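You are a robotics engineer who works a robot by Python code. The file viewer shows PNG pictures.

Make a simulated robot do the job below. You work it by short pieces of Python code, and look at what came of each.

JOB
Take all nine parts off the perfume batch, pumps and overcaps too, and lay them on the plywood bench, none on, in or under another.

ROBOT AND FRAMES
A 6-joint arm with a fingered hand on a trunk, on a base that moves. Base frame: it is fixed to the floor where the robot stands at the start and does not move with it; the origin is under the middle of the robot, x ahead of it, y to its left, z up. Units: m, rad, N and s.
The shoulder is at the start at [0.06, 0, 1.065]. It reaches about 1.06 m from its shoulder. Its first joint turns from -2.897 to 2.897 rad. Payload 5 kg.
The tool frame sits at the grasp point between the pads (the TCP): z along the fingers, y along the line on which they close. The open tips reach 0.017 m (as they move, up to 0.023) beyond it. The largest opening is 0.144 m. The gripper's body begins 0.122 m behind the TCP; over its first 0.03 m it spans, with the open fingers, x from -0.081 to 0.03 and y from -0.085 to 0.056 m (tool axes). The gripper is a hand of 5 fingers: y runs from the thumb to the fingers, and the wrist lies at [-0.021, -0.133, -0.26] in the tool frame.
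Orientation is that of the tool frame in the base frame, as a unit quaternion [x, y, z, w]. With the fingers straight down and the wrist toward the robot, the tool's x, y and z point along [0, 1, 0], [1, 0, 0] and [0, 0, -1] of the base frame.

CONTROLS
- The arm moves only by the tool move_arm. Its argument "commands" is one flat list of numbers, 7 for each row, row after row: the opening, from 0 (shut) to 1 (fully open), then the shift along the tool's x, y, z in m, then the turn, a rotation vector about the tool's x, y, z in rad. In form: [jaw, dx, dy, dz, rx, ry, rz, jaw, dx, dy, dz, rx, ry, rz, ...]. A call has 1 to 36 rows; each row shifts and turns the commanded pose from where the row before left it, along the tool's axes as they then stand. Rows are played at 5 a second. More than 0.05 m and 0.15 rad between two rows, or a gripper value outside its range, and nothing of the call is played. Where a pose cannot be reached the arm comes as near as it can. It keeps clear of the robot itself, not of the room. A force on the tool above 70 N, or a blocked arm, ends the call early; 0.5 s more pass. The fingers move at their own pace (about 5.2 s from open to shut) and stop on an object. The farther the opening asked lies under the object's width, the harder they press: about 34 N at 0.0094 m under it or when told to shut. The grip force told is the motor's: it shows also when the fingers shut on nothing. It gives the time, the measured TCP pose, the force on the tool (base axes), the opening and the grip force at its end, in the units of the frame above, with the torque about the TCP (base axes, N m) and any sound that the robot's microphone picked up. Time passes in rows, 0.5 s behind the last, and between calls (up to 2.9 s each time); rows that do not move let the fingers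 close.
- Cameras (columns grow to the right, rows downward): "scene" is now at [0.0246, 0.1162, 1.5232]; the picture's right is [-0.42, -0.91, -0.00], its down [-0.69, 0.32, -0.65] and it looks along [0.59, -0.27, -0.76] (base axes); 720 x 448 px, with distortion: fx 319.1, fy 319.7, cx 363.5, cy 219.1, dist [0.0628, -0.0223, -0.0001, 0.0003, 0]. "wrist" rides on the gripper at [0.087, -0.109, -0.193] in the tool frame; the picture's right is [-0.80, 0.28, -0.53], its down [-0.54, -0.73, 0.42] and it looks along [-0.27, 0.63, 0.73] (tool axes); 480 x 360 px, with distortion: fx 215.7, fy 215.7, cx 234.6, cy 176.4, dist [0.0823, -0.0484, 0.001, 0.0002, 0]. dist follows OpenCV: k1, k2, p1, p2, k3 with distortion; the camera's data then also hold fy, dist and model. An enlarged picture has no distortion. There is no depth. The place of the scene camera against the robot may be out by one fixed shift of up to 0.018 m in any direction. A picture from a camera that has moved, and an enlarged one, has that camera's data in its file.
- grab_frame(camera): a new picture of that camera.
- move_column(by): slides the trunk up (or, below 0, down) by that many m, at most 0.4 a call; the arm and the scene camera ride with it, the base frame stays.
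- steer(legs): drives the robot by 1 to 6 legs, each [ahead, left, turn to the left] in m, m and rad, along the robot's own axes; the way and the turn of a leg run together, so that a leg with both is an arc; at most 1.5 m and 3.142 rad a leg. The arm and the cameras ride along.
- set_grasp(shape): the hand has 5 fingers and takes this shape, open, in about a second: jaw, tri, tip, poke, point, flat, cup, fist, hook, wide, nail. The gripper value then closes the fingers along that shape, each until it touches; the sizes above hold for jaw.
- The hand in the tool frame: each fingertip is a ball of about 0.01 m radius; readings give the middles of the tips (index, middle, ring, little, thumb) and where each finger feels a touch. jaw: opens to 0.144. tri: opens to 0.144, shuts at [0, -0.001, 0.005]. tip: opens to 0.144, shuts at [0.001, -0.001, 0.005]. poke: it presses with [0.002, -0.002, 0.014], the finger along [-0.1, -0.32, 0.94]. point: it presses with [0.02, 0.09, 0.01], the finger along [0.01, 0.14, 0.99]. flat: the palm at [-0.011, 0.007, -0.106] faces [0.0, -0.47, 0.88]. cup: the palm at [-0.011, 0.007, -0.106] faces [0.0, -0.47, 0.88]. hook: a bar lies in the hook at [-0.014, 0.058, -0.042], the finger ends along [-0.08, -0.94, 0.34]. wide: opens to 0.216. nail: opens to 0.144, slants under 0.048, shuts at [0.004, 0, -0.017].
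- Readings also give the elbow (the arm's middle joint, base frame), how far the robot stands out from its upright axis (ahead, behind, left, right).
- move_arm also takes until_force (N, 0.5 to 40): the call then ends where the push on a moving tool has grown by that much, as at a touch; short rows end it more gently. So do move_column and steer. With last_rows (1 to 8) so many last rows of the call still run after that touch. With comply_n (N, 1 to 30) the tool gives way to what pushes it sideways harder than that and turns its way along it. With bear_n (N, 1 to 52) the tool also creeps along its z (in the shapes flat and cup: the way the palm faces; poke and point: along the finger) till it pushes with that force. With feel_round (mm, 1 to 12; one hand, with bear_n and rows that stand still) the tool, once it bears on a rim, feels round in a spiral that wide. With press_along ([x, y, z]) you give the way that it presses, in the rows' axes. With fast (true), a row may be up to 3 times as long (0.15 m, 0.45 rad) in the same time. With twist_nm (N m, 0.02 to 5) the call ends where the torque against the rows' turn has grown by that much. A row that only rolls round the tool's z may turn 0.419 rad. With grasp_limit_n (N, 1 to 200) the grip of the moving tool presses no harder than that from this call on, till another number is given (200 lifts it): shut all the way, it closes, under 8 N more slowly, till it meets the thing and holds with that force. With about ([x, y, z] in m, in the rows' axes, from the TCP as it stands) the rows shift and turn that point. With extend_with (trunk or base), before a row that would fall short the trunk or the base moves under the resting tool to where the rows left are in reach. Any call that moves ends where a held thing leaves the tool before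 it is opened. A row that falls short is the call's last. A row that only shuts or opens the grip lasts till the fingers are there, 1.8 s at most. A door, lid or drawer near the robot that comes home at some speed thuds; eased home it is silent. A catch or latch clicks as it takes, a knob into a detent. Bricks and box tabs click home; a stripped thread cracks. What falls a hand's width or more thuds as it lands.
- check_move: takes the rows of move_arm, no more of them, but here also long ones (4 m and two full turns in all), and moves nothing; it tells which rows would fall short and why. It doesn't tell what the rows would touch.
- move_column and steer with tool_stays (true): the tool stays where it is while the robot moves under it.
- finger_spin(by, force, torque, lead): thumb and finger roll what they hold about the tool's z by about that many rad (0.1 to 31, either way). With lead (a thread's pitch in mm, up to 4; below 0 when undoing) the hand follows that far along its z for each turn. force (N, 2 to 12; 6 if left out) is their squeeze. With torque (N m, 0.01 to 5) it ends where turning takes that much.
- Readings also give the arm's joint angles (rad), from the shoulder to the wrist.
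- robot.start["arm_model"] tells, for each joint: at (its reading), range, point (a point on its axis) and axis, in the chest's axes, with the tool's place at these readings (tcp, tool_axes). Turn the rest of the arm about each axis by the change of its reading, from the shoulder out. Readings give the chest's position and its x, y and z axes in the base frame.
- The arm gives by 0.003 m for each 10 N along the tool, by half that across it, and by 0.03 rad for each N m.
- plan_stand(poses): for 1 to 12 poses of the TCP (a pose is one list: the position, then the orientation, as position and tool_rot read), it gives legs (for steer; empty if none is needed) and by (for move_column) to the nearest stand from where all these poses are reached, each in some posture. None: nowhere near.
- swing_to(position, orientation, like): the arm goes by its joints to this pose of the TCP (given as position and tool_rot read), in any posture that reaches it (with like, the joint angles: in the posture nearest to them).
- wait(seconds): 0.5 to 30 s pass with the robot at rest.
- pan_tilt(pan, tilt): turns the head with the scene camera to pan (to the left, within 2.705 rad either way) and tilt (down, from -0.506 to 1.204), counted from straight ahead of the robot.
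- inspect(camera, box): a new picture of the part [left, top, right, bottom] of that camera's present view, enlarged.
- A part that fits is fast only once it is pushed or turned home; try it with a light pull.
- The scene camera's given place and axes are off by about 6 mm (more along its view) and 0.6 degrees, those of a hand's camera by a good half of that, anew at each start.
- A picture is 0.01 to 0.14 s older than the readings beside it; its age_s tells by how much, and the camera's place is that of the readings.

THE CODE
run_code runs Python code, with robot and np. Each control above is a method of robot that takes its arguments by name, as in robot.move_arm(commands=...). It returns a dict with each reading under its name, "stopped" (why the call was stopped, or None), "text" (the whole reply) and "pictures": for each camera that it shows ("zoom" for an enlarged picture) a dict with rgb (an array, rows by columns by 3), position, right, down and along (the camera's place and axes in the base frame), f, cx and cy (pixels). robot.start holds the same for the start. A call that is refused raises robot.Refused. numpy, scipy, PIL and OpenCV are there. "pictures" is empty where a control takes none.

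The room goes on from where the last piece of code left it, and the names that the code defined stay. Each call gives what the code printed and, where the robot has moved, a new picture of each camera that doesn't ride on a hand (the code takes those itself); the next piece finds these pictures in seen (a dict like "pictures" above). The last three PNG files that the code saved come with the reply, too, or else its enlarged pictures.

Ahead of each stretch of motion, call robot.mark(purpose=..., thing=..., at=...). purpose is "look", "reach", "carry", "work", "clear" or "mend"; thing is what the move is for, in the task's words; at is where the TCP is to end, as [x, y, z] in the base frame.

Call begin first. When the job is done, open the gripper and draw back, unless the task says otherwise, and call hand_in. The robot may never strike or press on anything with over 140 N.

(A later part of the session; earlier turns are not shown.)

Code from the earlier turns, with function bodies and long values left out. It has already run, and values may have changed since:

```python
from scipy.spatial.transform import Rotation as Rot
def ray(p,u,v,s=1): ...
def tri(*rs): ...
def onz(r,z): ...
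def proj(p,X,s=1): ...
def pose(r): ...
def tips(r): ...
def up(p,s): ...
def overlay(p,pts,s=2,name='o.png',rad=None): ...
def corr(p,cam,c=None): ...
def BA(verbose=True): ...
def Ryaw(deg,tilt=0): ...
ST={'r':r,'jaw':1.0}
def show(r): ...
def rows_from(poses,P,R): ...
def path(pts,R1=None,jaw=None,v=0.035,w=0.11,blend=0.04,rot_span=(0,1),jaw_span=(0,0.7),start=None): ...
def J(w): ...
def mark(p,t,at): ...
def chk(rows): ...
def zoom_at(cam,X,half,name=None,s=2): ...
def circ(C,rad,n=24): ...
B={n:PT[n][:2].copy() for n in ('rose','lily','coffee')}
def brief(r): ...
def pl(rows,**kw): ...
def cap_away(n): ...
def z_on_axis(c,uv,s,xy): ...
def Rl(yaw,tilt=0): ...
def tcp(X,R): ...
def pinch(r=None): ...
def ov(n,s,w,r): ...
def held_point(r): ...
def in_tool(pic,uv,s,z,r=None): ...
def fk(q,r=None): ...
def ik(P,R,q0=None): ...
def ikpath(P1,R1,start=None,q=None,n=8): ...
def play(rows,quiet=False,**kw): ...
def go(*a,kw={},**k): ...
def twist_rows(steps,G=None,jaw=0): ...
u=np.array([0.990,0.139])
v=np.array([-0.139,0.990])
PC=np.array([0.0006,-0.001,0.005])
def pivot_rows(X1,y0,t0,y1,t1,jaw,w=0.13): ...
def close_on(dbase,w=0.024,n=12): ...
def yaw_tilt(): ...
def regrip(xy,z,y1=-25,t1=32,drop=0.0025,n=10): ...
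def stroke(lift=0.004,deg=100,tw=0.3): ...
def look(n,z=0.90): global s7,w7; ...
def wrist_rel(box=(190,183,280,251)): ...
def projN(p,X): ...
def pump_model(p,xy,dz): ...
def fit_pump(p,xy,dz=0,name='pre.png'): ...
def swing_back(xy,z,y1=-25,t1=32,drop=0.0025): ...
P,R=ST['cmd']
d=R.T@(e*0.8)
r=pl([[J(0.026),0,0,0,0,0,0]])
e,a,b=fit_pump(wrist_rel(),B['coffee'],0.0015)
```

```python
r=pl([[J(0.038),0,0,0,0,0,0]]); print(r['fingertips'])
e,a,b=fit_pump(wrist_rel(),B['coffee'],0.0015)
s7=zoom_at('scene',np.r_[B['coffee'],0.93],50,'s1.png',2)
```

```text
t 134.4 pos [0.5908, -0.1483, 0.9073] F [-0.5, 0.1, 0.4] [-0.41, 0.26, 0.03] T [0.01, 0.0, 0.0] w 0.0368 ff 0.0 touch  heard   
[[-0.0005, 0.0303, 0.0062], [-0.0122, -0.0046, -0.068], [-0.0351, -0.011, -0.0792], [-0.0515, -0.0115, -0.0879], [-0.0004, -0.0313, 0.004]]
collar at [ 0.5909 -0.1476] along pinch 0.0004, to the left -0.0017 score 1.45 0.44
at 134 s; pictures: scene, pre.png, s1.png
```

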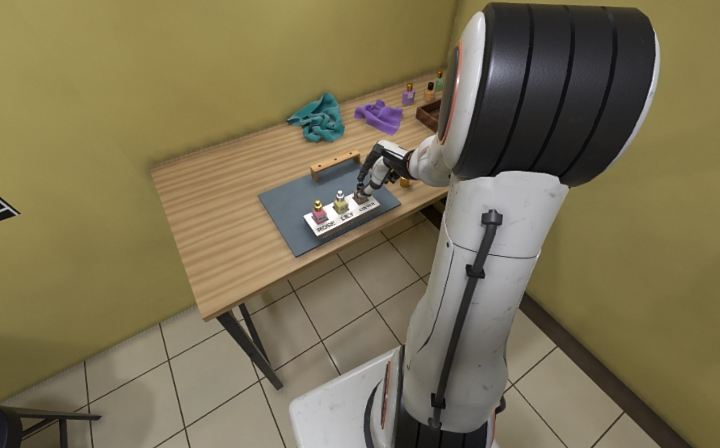

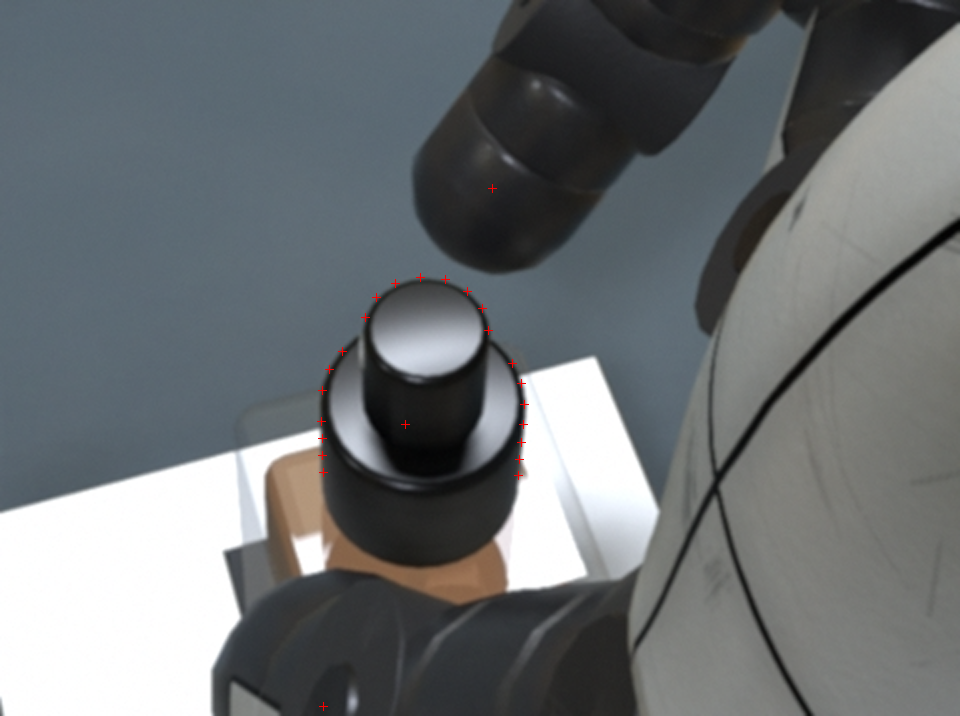

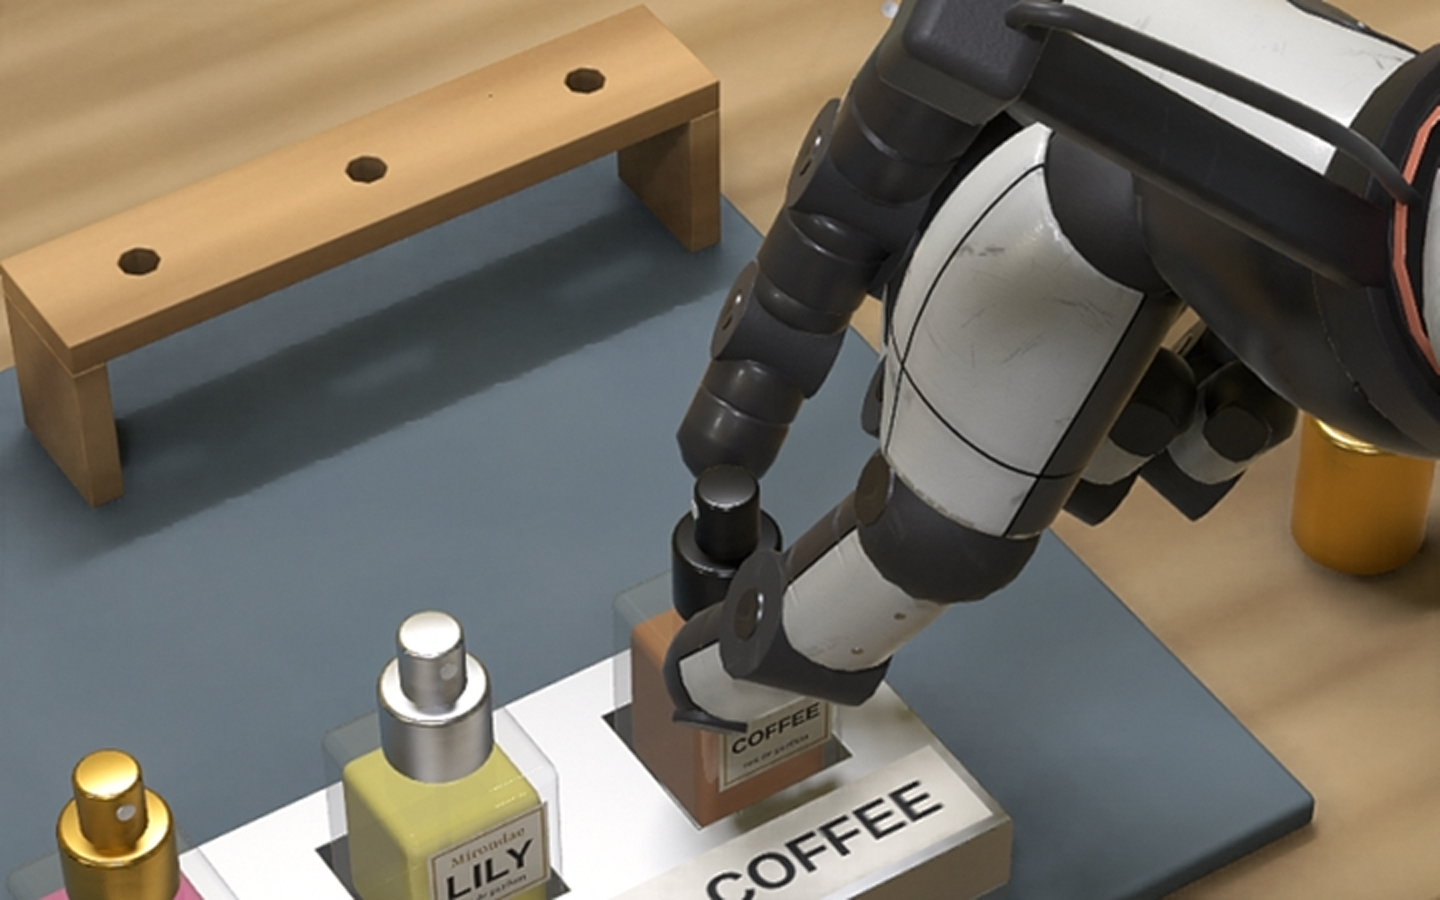

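```python
def close_on(dbase,n=12):
    P,R=ST['cmd']; d=R.T@np.array(dbase)
    r=pl(([[ST['jaw'],*d,0,0,0]] if np.linalg.norm(d)>0.0008 else [])+[[0,0,0,0,0,0,0]],grasp_limit_n=n); print(r['fingertips'][0],r['fingertips'][1],r['fingertips'][4])
    t=r.get('touch'); assert t and t[0] and t[4] and r['gripper_width']>0.011, 'bad grip'
    return r
mark('work','pump of the COFFEE bottle',np.r_[B['coffee'],0.912])
close_on(e); r=stroke(); look('coffee')
```

```text
t 136.1 pos [0.5904, -0.1503, 0.9067] F [-1.1, -0.4, -0.3]  T [-0.01, 0.01, 0.0] w 0.0153 ff 11.6 touch [[0.0022, 0.0082, 0.0049], None, None, None, [0.0009, -0.012, 0.0044]] heard   
[0.0007, 0.015, 0.0057] [-0.0117, -0.0048, -0.0749] [0.0001, -0.0214, 0.0042]
t 139.7 pos [0.5946, -0.1467, 0.9127] F [-0.8, -0.1, -0.8]  T [0.0, 0.0, -0.05] w 0.0144 ff 12.6 touch [[0.0016, 0.0083, 0.0051], None, None, None, [0.0018, -0.0119, 0.0031]] heard
at 140 s; pictures: scene, s1.png, w1.png
```

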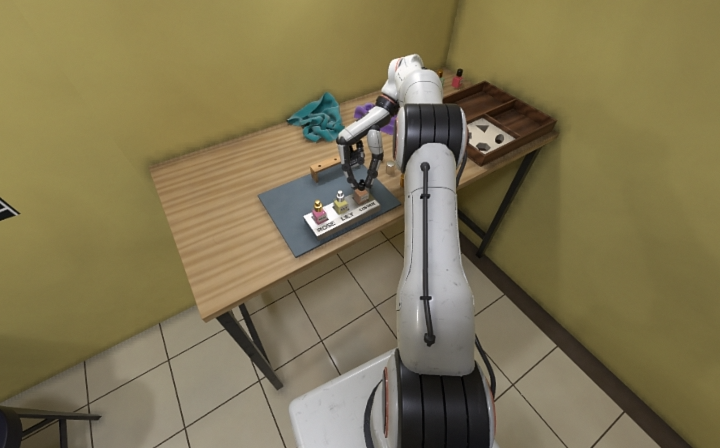

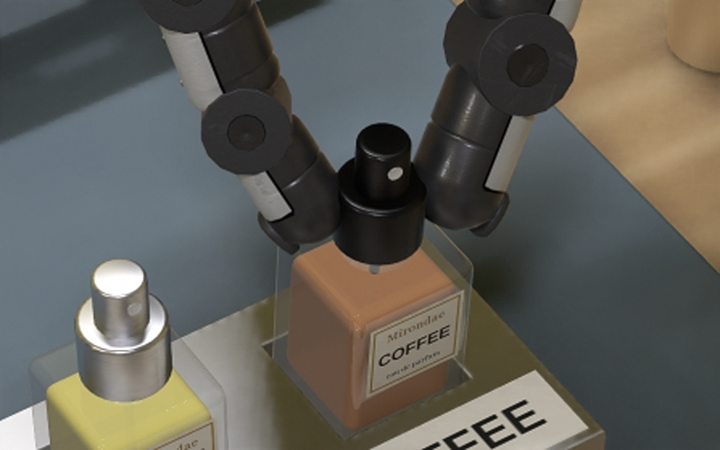

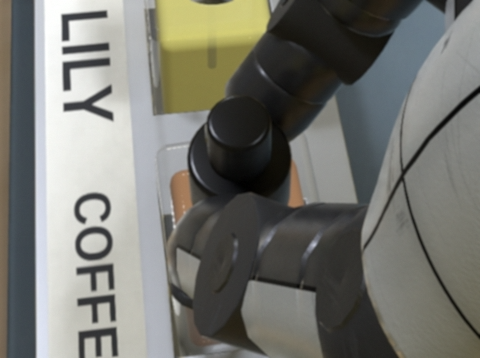

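```python
def swing_back(xy,z,y1=-25,t1=32,drop=0.0028):
    if drop: play(twist_rows([(-drop,0)]),quiet=True)
    r=play([[J(0.038),0,0,0,0,0,0]],quiet=True); print('open',r['fingertips'][:2])
    y0,t0=yaw_tilt()
    r=pl(pivot_rows(np.r_[xy,z],y0,t0,y1,t1,J(0.038))); print(r['fingertips'][:2]); return r
def stroke(lift=0.004,deg=100,tw=0.3):
    n=int(np.ceil(np.radians(deg)/0.135))+1; sp=np.r_[0.5,np.ones(n-2),0.5]; sp/=sp.sum()
    return pl(twist_rows([(lift*s,np.radians(deg)*s) for s in sp],G=held_point(ST['r'])),twist_nm=tw)
def cycle(n,dz,lift=0.004,drop=0.0028,deg=100):
    r=swing_back(B[n]+[0,-0.0008],0.9018+dz,drop=drop)
    e,a,b=fit_pump(wrist_rel(),B[n],dz)
    assert r['fingertips'][0][0]<0.003,'index aside'
    assert np.linalg.norm(e)<0.005
    close_on(e); r=stroke(lift,deg); look(n); return r
r=cycle('coffee',0.0022)
```

```text
open [[0.0001, 0.0302, 0.007], [-0.0119, -0.0051, -0.0705]]
t 145.1 pos [0.5898, -0.1483, 0.9103] F [-0.1, 0.3, 0.1]  T [-0.03, 0.0, -0.02] w 0.0381 ff 0.1 touch  heard   
[[-0.0001, 0.029, 0.0063], [-0.0125, -0.0051, -0.0668]]
collar at [ 0.5904 -0.1473] along pinch 0.0003, to the left -0.0015 score 1.47 0.43
t 147.0 pos [0.5896, -0.1499, 0.9096] F [-0.6, -0.2, 0.3]  T [-0.02, -0.01, 0.03] w 0.0148 ff 11.9 touch [[0.0014, 0.0095, 0.0058], None, None, None, [0.0008, -0.0115, 0.0053]] heard   
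[0.0007, 0.0158, 0.006] [-0.0115, -0.005, -0.0767] [-0.0004, -0.0202, 0.0039]
t 150.3 pos [0.5927, -0.1478, 0.9132] F [0.8, 0.4, 0.1]  T [0.02, -0.04, 0.0] w 0.0136 ff 5.3 touch [[0.0013, 0.0094, 0.006], None, None, None, [0.0022, -0.0115, 0.0047]] heard
at 150 s; pictures: scene, pre.png, s1.png, w1.png
```

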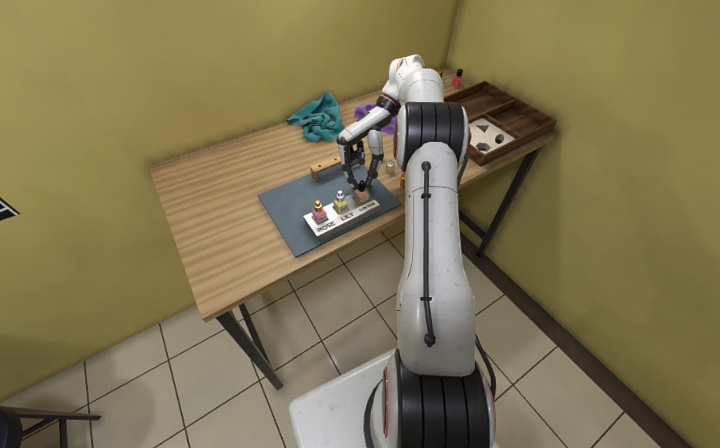

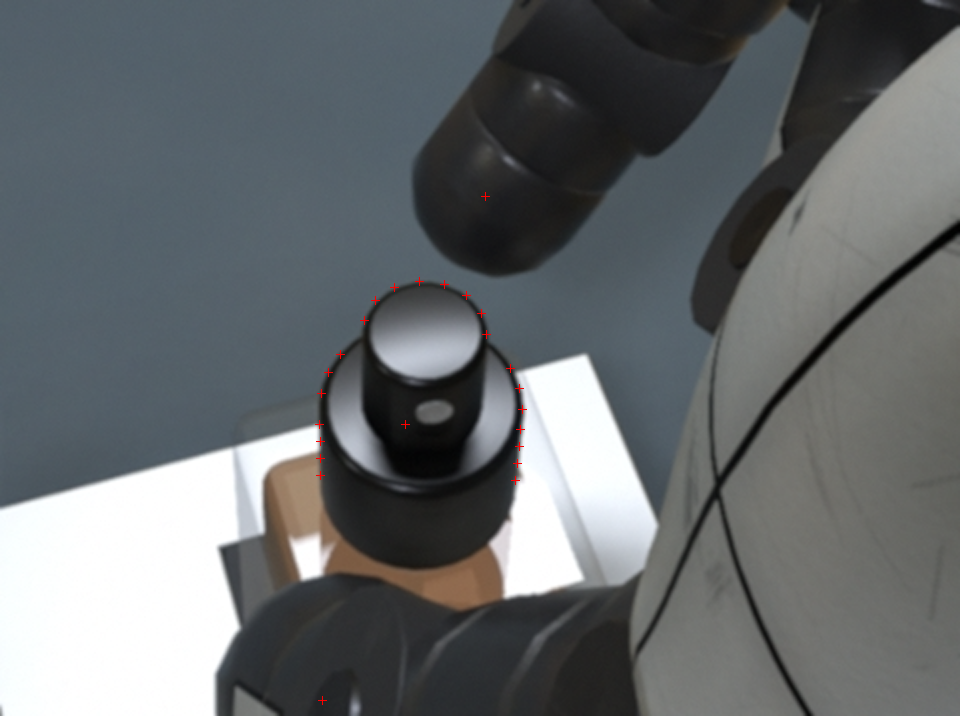

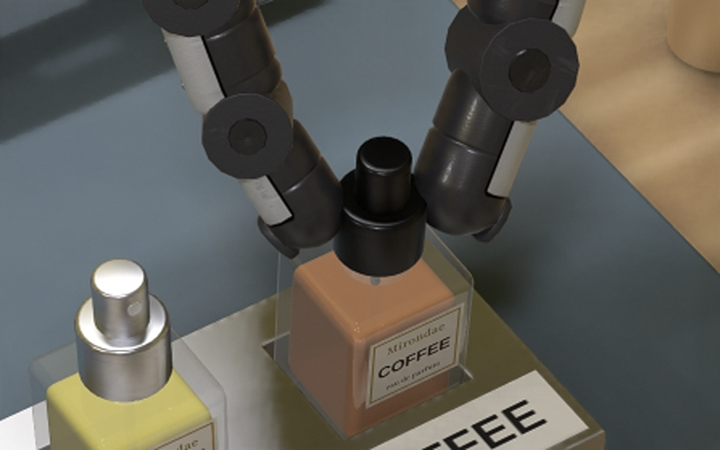

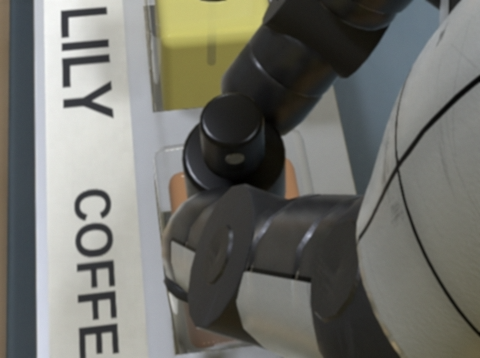

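```python
PK={'coffee':np.array([0.5918,-0.1450]),'lily':np.array([0.5828,-0.0807]),'rose':np.array([0.5737,-0.0163])}
def twist_rows(steps,G=None,jaw=0,to=None):
    P,R=ST['cmd']; G=PC if G is None else G
    X=P+R@G; a=0; poses=[]; d=np.zeros(3) if to is None else np.r_[to-X[:2],0]; m=max(1,len(steps)//2)
    for i,(dz,da) in enumerate(steps):
        X=X+[0,0,dz]+(d/m if i<m else 0);a+=da; Rn=Rot.from_rotvec([0,0,a]).as_matrix()@R; poses.append((X-Rn@G,Rn,jaw))
    return rows_from(poses,P,R)
def stroke(nm,lift=0.004,deg=100,tw=0.3):
    n=int(np.ceil(np.radians(deg)/0.135))+1; sp=np.r_[0.5,np.ones(n-2),0.5]; sp/=sp.sum()
    return pl(twist_rows([(lift*s,np.radians(deg)*s) for s in sp],G=held_point(ST['r']),to=PK[nm]),twist_nm=tw)
def swing_back(n,z,y1=-25,t1=32,drop=0.0028):
    if drop: play(twist_rows([(-drop,0)],G=held_point(ST['r']),to=PK[n]),quiet=True)
    r=play([[J(0.038),0,0,0,0,0,0]],quiet=True)
    y0,t0=yaw_tilt()
    r=play(pivot_rows(np.r_[PK[n],z],y0,t0,y1,t1,J(0.038)),quiet=True); print(r['position'],r['fingertips'][:2],r['stopped'],r.get('heard')); return r
def cycle(n,dz,lift=0.004,drop=0.0028,deg=100,y1=-25,t1=32):
    r=swing_back(n,0.9012+dz,y1,t1,drop=drop)
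    e,a,b=fit_pump(wrist_rel(),PK[n],dz); e=e+0.0008*b
    assert r['fingertips'][0][0]<0.003,'index aside'
    assert np.linalg.norm(e)<0.005
    close_on(e); r=stroke(n,lift,deg); look(n); return r
PC=np.array([0.0006,-0.0016,0.005])
r=cycle('coffee',0.0027)
```

```text
[0.5912, -0.1484, 0.9079] [[0.0012, 0.0284, 0.0059], [-0.0122, -0.0064, -0.0682]] None None
collar at [ 0.5916 -0.1467] along pinch 0.0007, to the left -0.0016 score 1.42 0.44
t 158.0 pos [0.5909, -0.1488, 0.9079] F [-0.3, 0.1, 0.2]  T [0.03, 0.02, 0.01] w 0.0161 ff 12.9 touch [[0.0008, 0.0104, 0.0043], None, None, None, [0.0003, -0.011, 0.0051]] heard   
[0.0017, 0.0167, 0.0061] [-0.0116, -0.0052, -0.0748] [0.0001, -0.0188, 0.004]
t 161.1 pos [0.5965, -0.1454, 0.9106] F [-0.8, 0.7, -1.5]  T [0.01, 0.01, 0.0] w 0.0145 ff 12.5 touch [[0.0011, 0.0098, 0.0049], None, None, None, [0.0028, -0.0118, 0.004]] heard
at 161 s; pictures: scene, pre.png, s1.png, w1.png
```

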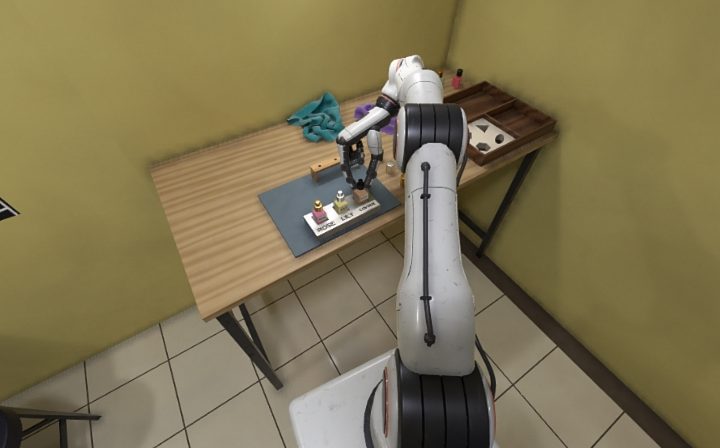

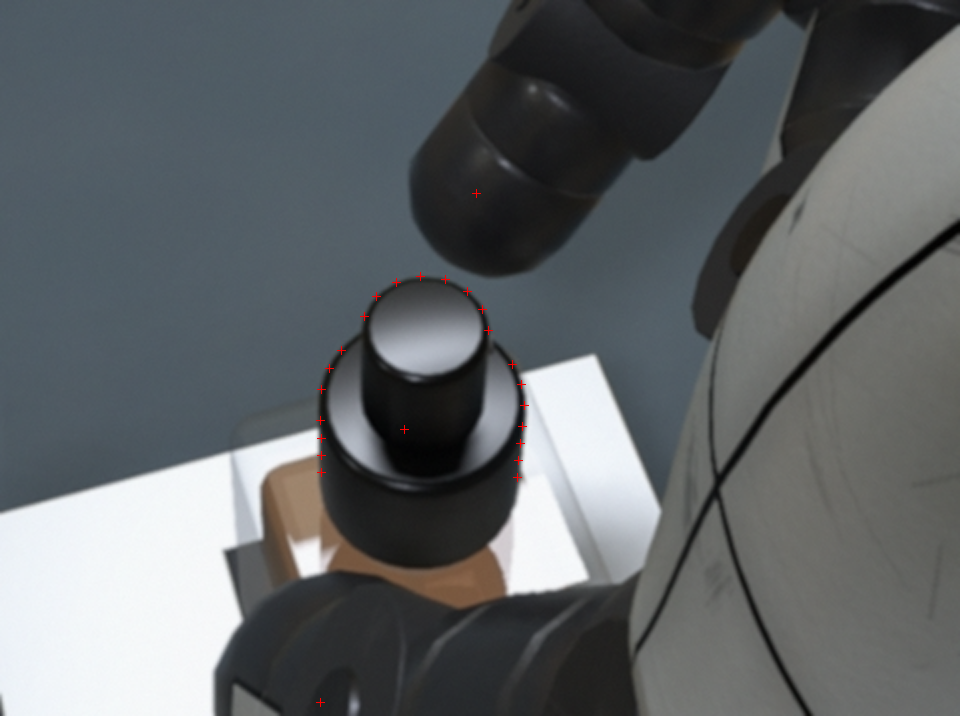

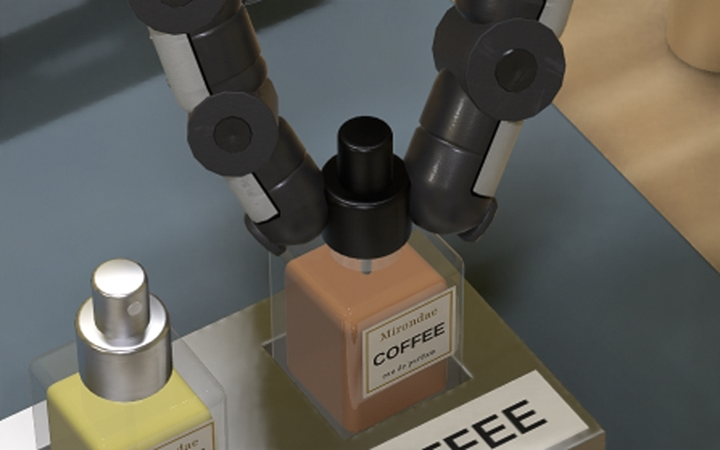

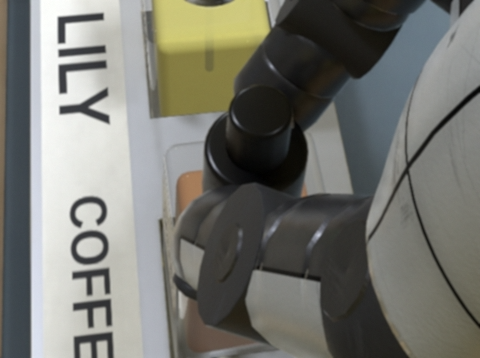

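```python
r=cycle('coffee',0.0035)
```

```text
[0.5913, -0.1479, 0.9082] [[0.0005, 0.0298, 0.0065], [-0.0132, -0.0055, -0.0664]] None None
collar at [ 0.591  -0.1467] along pinch 0.0003, to the left -0.0020 score 1.43 0.43
t 168.6 pos [0.5916, -0.15, 0.9082] F [-0.6, 0.4, 0.8]  T [-0.01, 0.02, -0.01] w 0.0141 ff 5.3 touch [[0.0019, 0.0092, 0.0042], None, None, None, [0.0009, -0.012, 0.0045]] heard   
[0.0003, 0.0162, 0.0059] [-0.0115, -0.0053, -0.0745] [-0.0002, -0.0198, 0.0039]
t 171.9 pos [0.5962, -0.1447, 0.9113] F [-0.3, -0.6, -0.5]  T [-0.04, 0.0, -0.04] w 0.0142 ff 12.5 touch [[0.0027, 0.0094, 0.0035], None, None, None, [0.0, -0.0124, 0.0037]] heard
at 172 s; pictures: scene, pre.png, s1.png, w1.png
```

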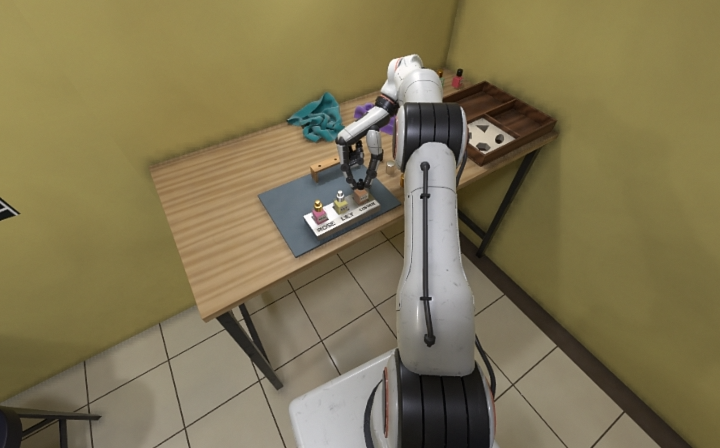

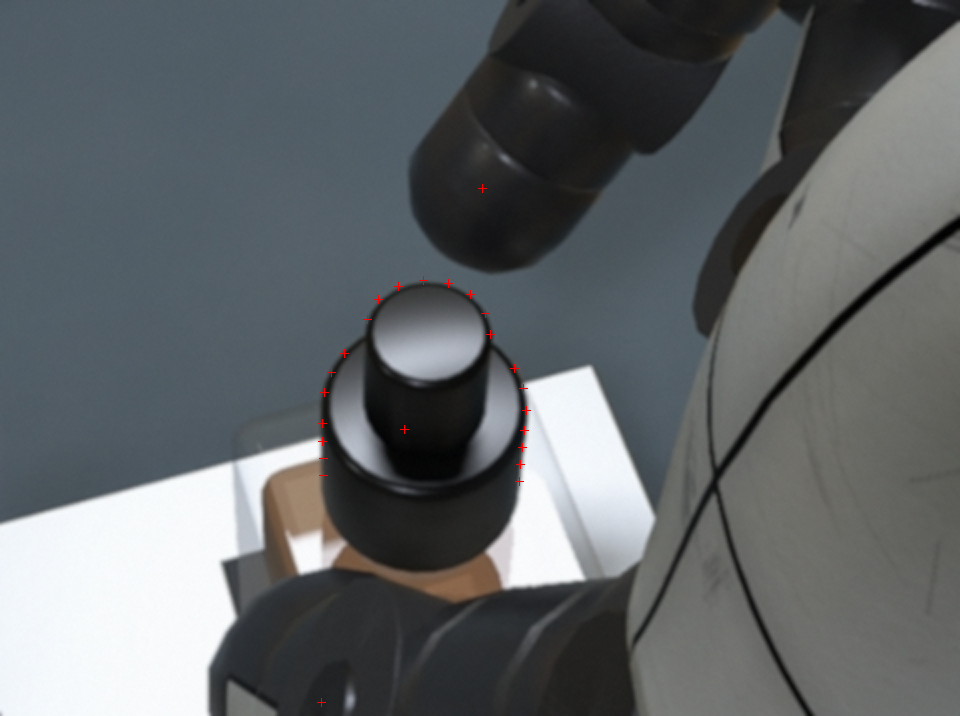

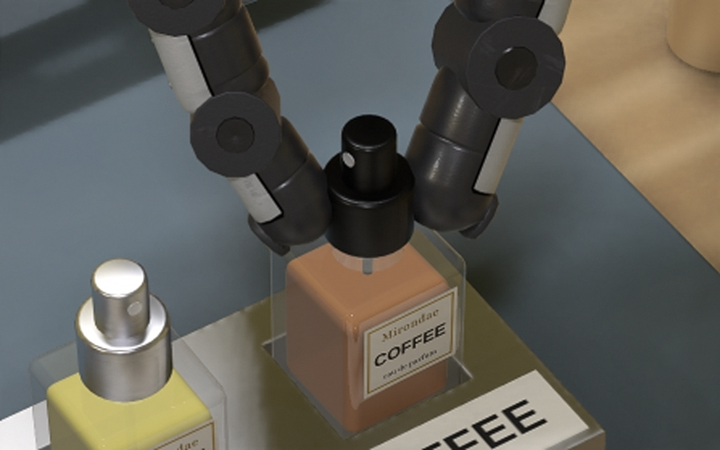

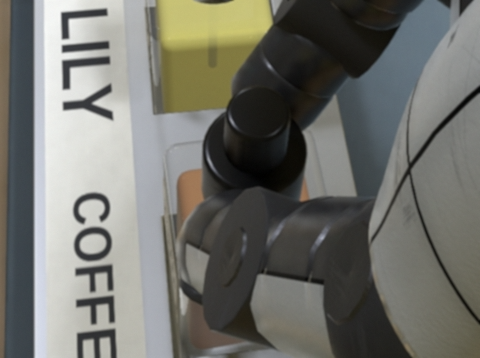

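```python
r=cycle('coffee',0.0041)
```

```text
[0.5902, -0.1491, 0.9094] [[0.0003, 0.0296, 0.0061], [-0.0119, -0.0049, -0.0662]] None None
collar at [ 0.591  -0.1465] along pinch 0.0003, to the left -0.0014 score 1.42 0.43
t 179.2 pos [0.5903, -0.1489, 0.909] F [-0.2, 0.5, 0.0] [0.13, -0.07, 0.3] T [-0.03, 0.03, -0.05] w 0.0148 ff 11.6 touch [[0.0016, 0.0077, 0.005], None, None, None, [0.0003, -0.0134, 0.0026]] heard   
[0.0008, 0.0154, 0.0063] [-0.0118, -0.0055, -0.0745] [0.0, -0.0204, 0.0046]
t 182.5 pos [0.5958, -0.1434, 0.9142] F [-0.6, 0.1, 0.2]  T [0.03, 0.01, 0.02] w 0.0149 ff 11.8 touch [[0.0025, 0.007, 0.0052], None, None, None, [0.0006, -0.0133, 0.0027]] heard
at 182 s; pictures: scene, pre.png, s1.png, w1.png
```

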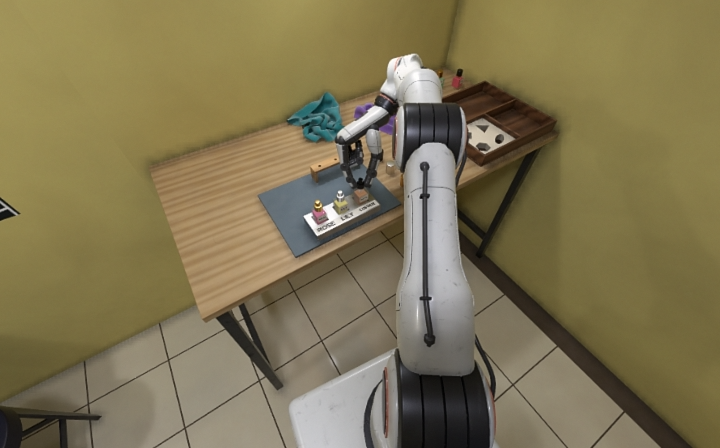

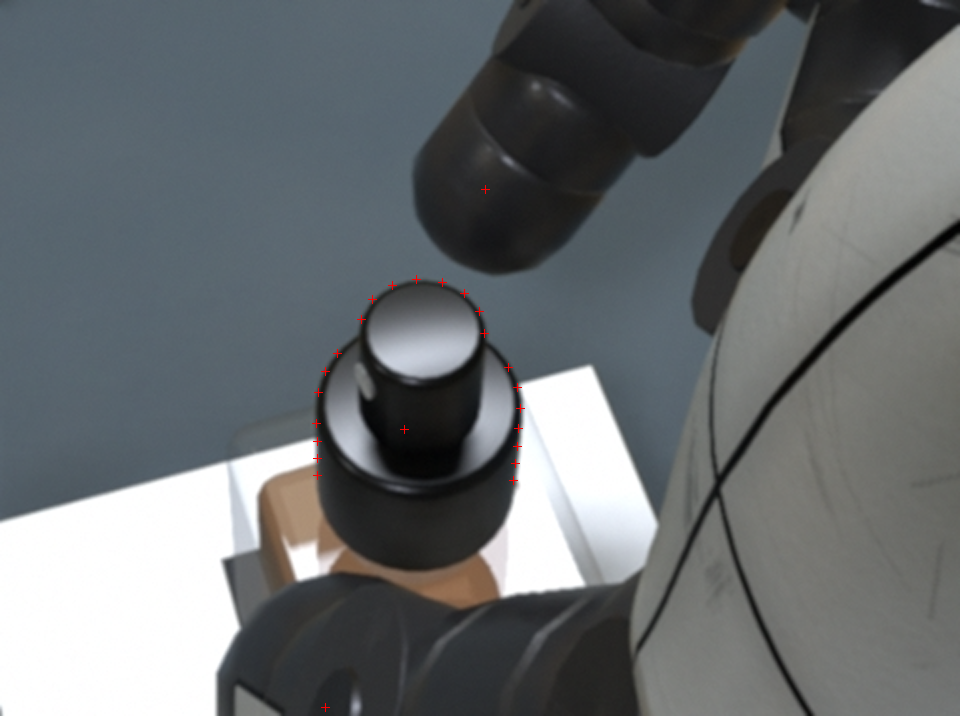

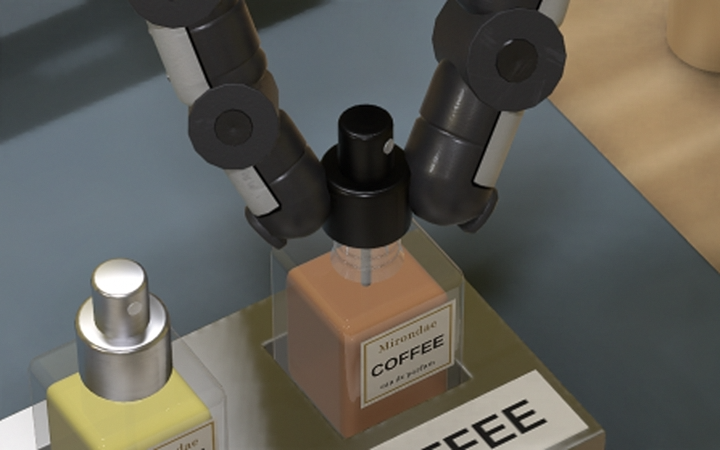

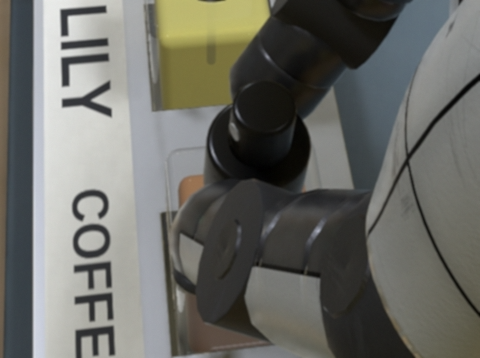

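```python
def draw_out(n,back=-0.075):
    mark('carry',f'pump of the {n.upper()} bottle',np.r_[PUMPS[n],0.84])
    return pl(twist_rows([(0.003,0),(0.005,0),(0.008,back/2)]+[(0.011,back)]*4+[(0.006,back/2)],G=held_point(ST['r'])))
PUMPS={'coffee':np.array([0.77,-0.37]),'lily':np.array([0.695,-0.38]),'rose':np.array([0.62,-0.39])}
r=draw_out('coffee')
s7=zoom_at('scene',np.r_[B['coffee'],0.93],40,'s1.png',2); w7=zoom_at('wrist',np.r_[B['coffee'],0.94],60,'w1.png',2)
```

```text
t 184.5 pos [0.5963, -0.1468, 0.9784] F [-0.3, -0.1, 0.0]  T [0.03, 0.03, -0.01] w 0.0149 ff 12.2 touch [[0.0029, 0.0071, 0.0054], None, None, None, [0.0004, -0.0131, 0.0034]] heard
at 184 s; pictures: scene, s1.png, w1.png
```

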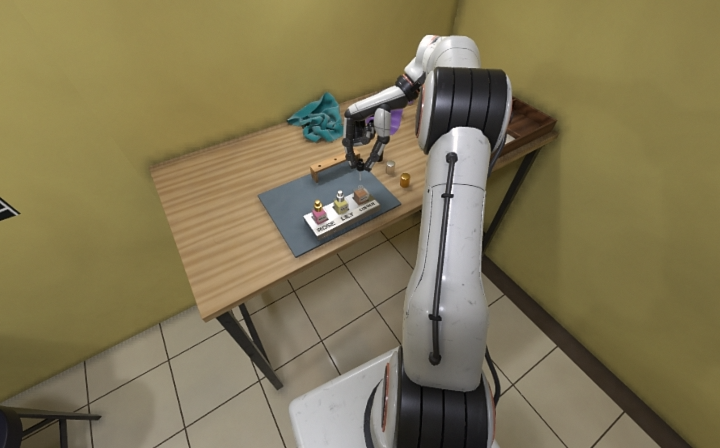

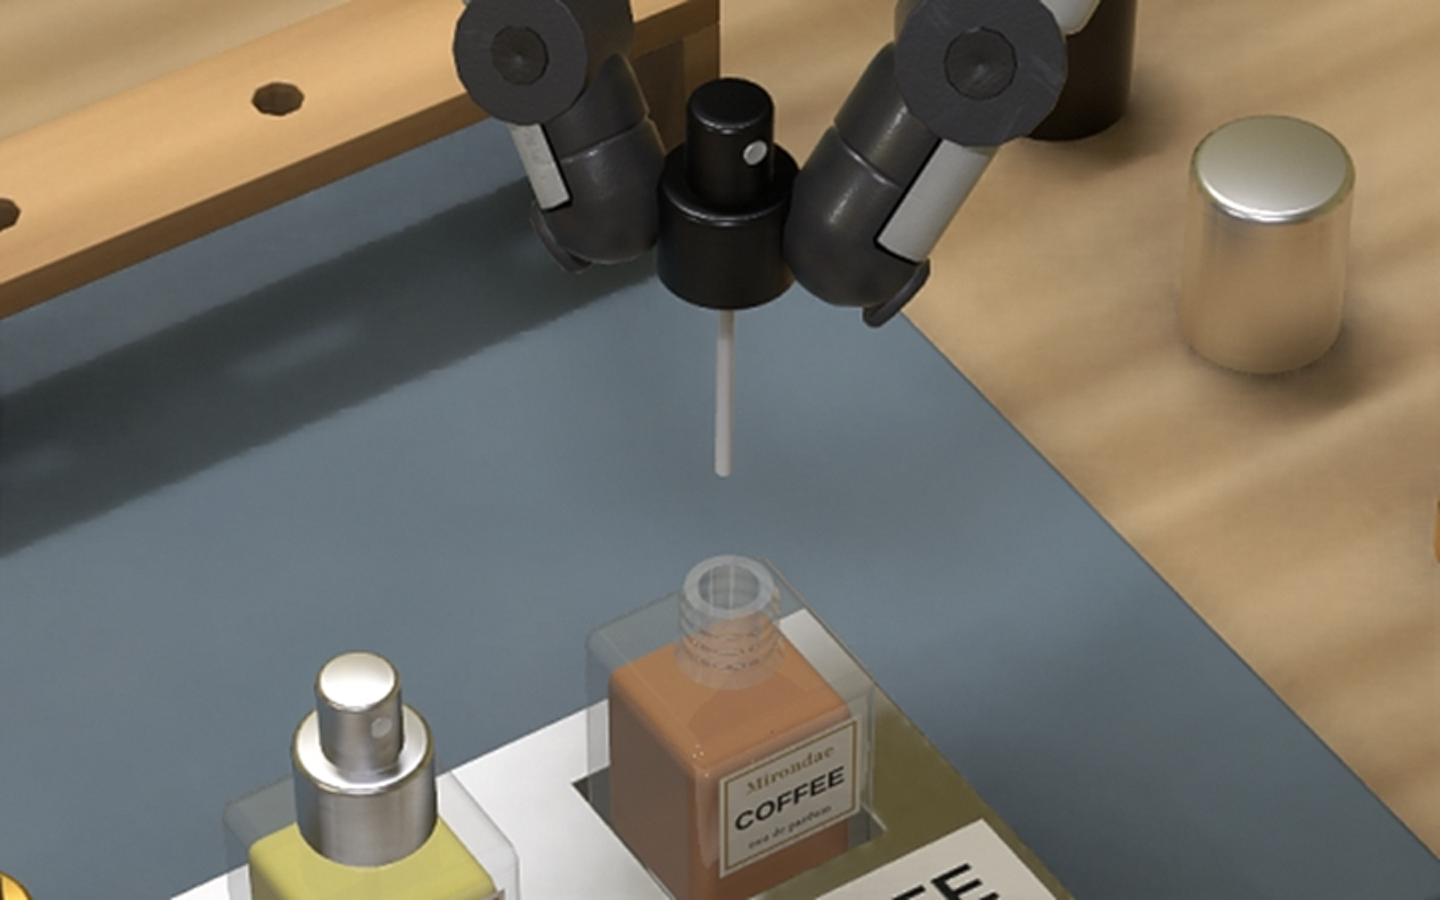

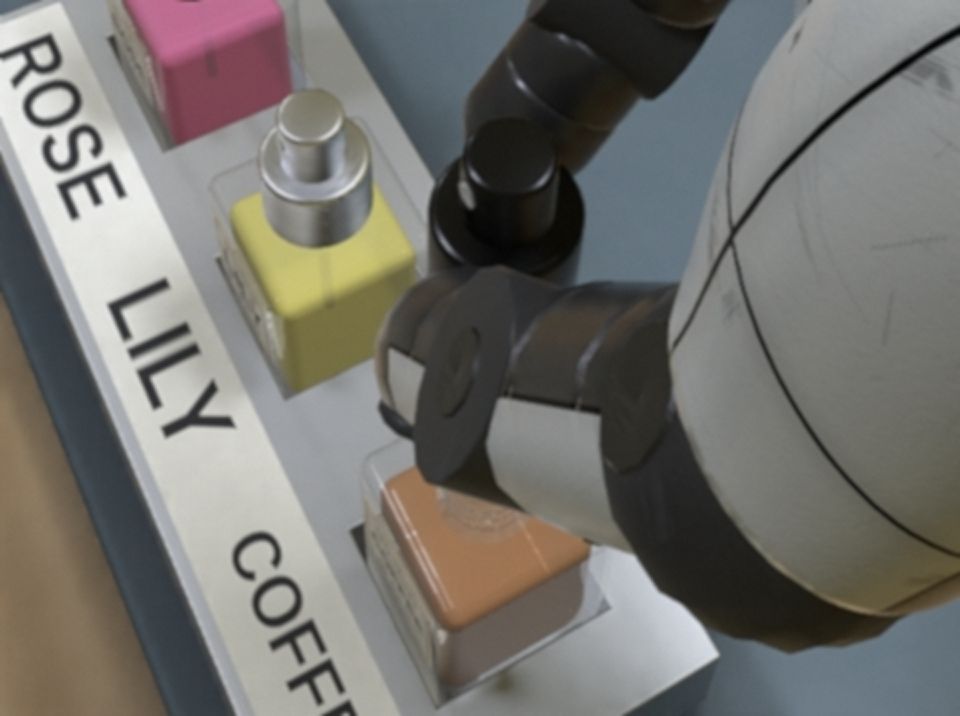

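```python
ZB=0.8235
RL=Rl(30,-28)
def pump_over(n,check=False):
    d=PUMPS[n]; P,_=ST['cmd']
    pts=[tcp(np.r_[d,0.95],RL),tcp(np.r_[d,ZB+0.032],RL)]
    if check: chk(path(pts,RL,0,blend=0.07,rot_span=(0.05,0.8),start=ST['cmd']))
    return go(pts,RL,0,blend=0.07,rot_span=(0.05,0.8))
r=pump_over('coffee',True); print(r['joint angles'])
s7=zoom_at('scene',np.r_[PUMPS['coffee'],0.85],35,'s1.png',2); w7=zoom_at('wrist',np.r_[PUMPS['coffee'],0.85],70,'w1.png',2)
```

```text
every row is in reach
fingertips at the last pose, as now bent (base frame): [[0.785, -0.36, 0.856], [0.751, -0.346, 0.939], [0.755, -0.362, 0.958], [0.759, -0.372, 0.973], [0.753, -0.38, 0.856]]
t 188.7 pos [0.7705, -0.3663, 0.8609] F [0.0, 0.9, -0.7]  T [0.01, 0.0, 0.01] w 0.0149 ff 12.1 touch [[0.0013, 0.0095, 0.0056], None, None, None, [-0.0002, -0.013, 0.0021]] heard   
[0.585, 0.773, 0.0, 1.386, 0.934, 0.562, -2.29]
at 189 s; pictures: scene, s1.png, w1.png
```

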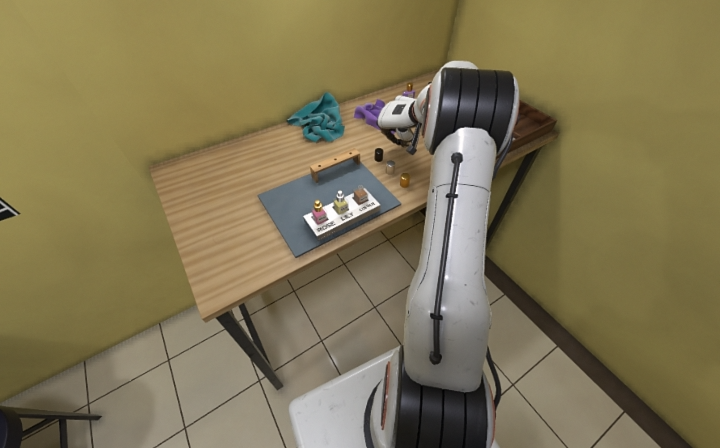

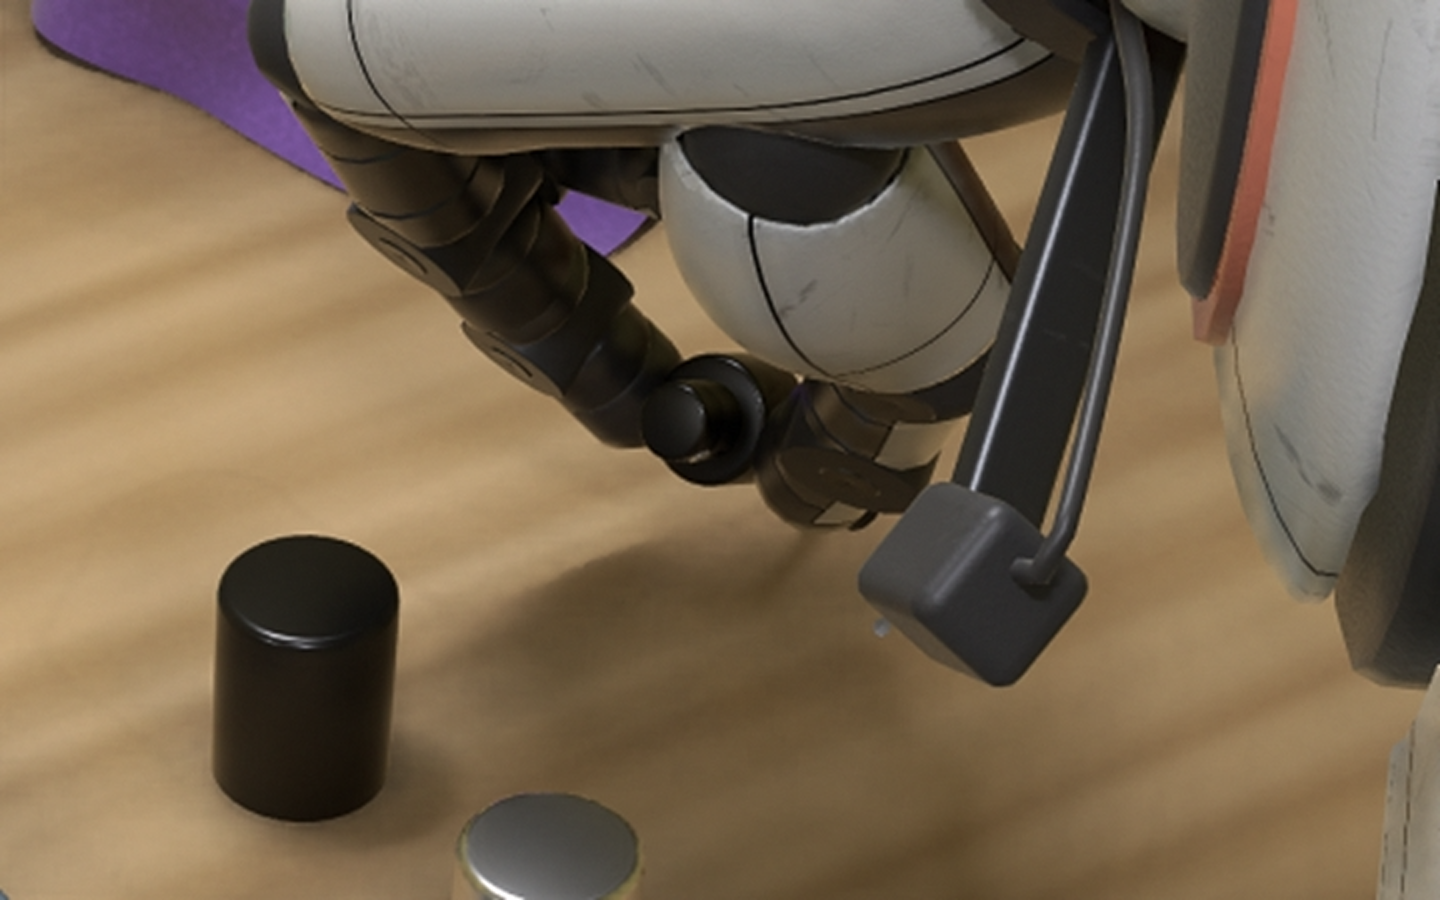

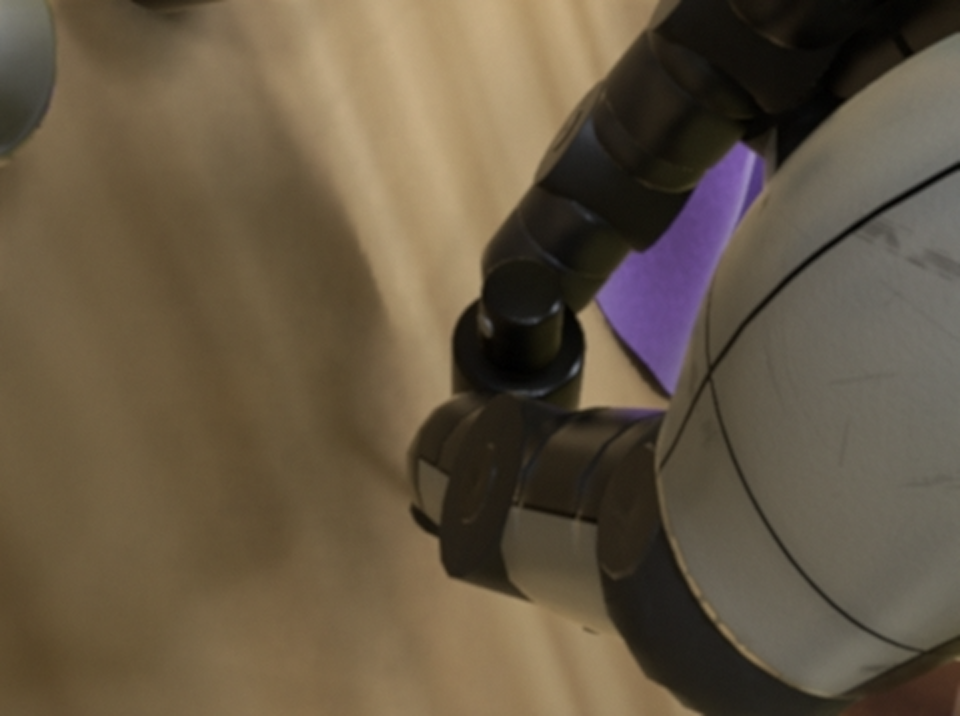

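```python
def pump_down():
    P,R=ST['cmd']; b=np.array([-0.5,0.866,0]); rows=[]
    for i in range(14):
        d=np.array([0,0,-0.002 if i<9 else -0.0014])+b*(0.0007 if 3<=i<11 else 0); rows.append([0,*(R.T@d),0,0,0])
    r=pl(rows,until_force=3,grasp_limit_n=5); print(pinch(),r['fingertips']); return r
r=pump_down()
s7=zoom_at('scene',np.r_[PUMPS['coffee'],0.84],35,'s1.png',1); w7=zoom_at('wrist',np.r_[PUMPS['coffee'],0.835],60,'w1.png',2)
```

```text
t 192.0 pos [0.7689, -0.361, 0.8392] F [-0.3, 0.7, 1.2]  T [-0.05, 0.01, -0.01] w 0.0129 ff 4.0 touch [[0.0017, 0.0084, 0.0065], None, None, None, [0.0013, -0.0141, 0.0058]] heard  STOP stopped in row 14: the force on the tool changed by as much as was asked; the commanded pose now lies on the row's line, as far along as the tool got
[ 0.7683 -0.3639  0.8344] [[0.0011, 0.0165, 0.0064], [-0.0124, -0.0053, -0.08], [-0.0362, -0.0092, -0.0897], [-0.0521, -0.0096, -0.0979], [-0.0004, -0.0209, 0.0039]]
at 192 s; pictures: scene, s1.png, w1.png
```

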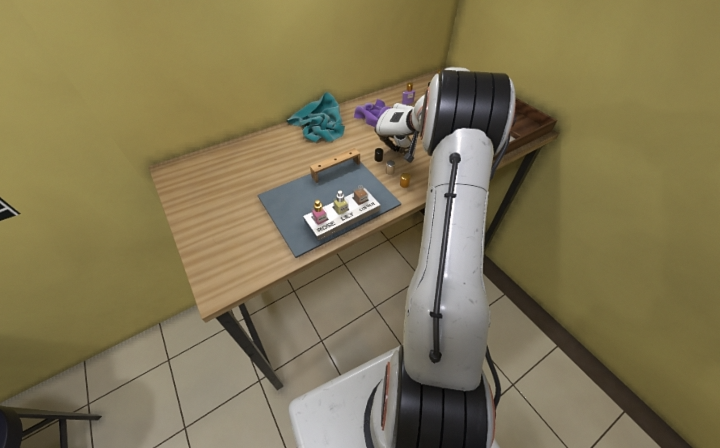

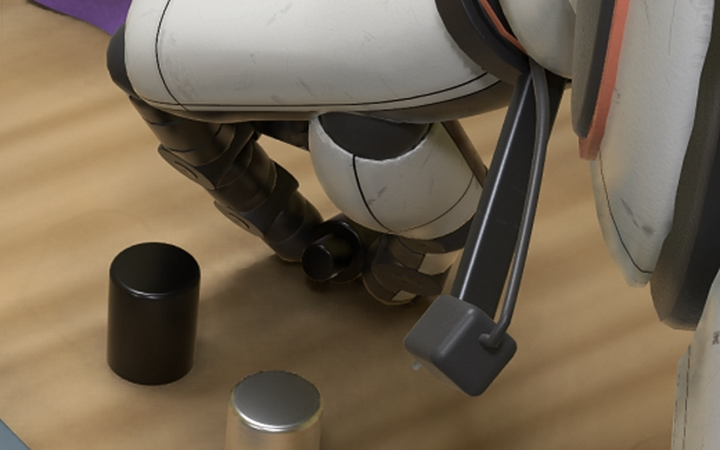

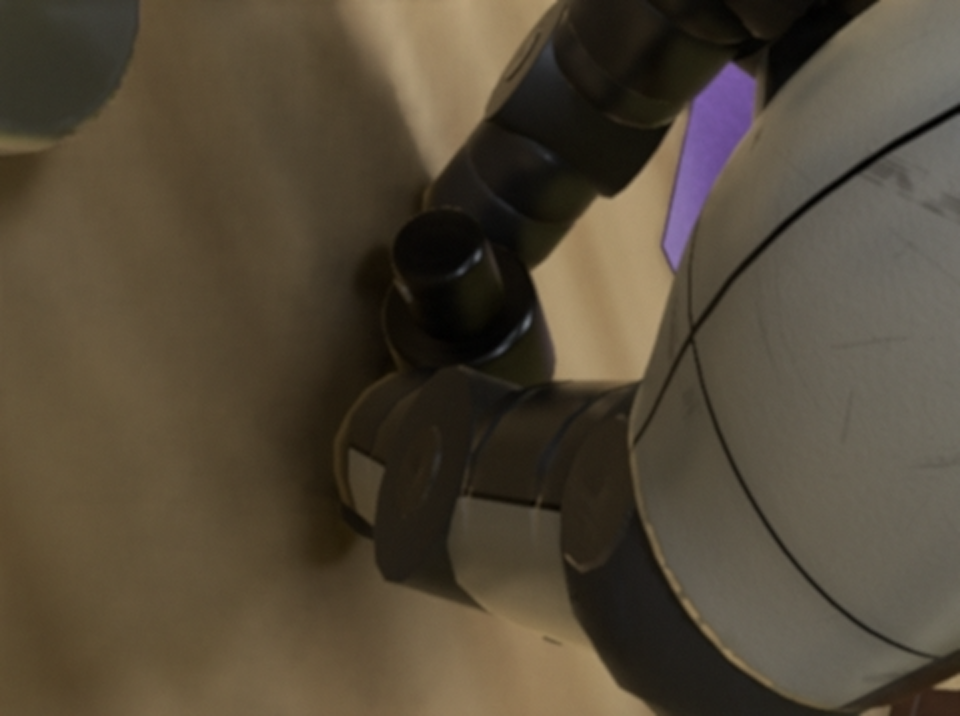

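```python
RB=Rl(10,10)
def leave_pump_reach_bottle(n):
    N=n.upper(); P,R=ST['cmd']
    mark('clear',f'pump of the {N} bottle',P+[0,0,0.06])
    r=pl([[J(0.04),0,0,0,0,0,0]]); print(r['fingertips'][:2])
    zoom_at('wrist',np.r_[PUMPS[n],0.835],60,'w0.png',1)
    g=tcp(np.r_[PK[n],0.877],RB)
    mark('reach',f'{N} bottle',g)
    r=go([np.r_[P[:2],0.955],np.r_[g[:2],0.965],np.r_[g[:2],0.92]],RB,J(0.054),blend=0.05,rot_span=(0.15,0.85),jaw_span=(0.1,0.4)); print(r['fingertips'][:2]); return r
r=leave_pump_reach_bottle('coffee')
def sq(xy,z,h=0.017): return [np.r_[xy+h*(i*u+j*v),z] for i in (-1,1) for j in (-1,1)]
def bottle_view(n):
    w=wrist_rel((165,165,305,270)); overlay(w,circ(np.r_[PK[n],0.902],0.0075,12)+sq(PK[n],0.888),2,'w1.png'); return w
wb=bottle_view('coffee')
s7=zoom_at('scene',[0.68,-0.27,0.86],60,'s1.png',2)
```

```text
t 193.5 pos [0.7689, -0.3611, 0.8393] F [0.4, -0.8, 0.8] [0.33, 0.06, 1.37] T [-0.03, 0.06, 0.02] w 0.0499 ff 0.0 touch [None, None, None, None, [0.0044, -0.0442, 0.0171]] heard   
[[0.0001, 0.0315, 0.0049], [-0.0112, -0.0072, -0.07]]
t 196.8 pos [0.5918, -0.1449, 0.9205] F [-0.4, 0.4, 0.5]  T [0.01, 0.03, -0.02] w 0.0537 ff 0.1 touch  heard   
[[-0.0006, 0.0369, 0.0059], [-0.0121, -0.0065, -0.0668]]
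at 197 s; pictures: scene, w0.png, w1.png, s1.png
```

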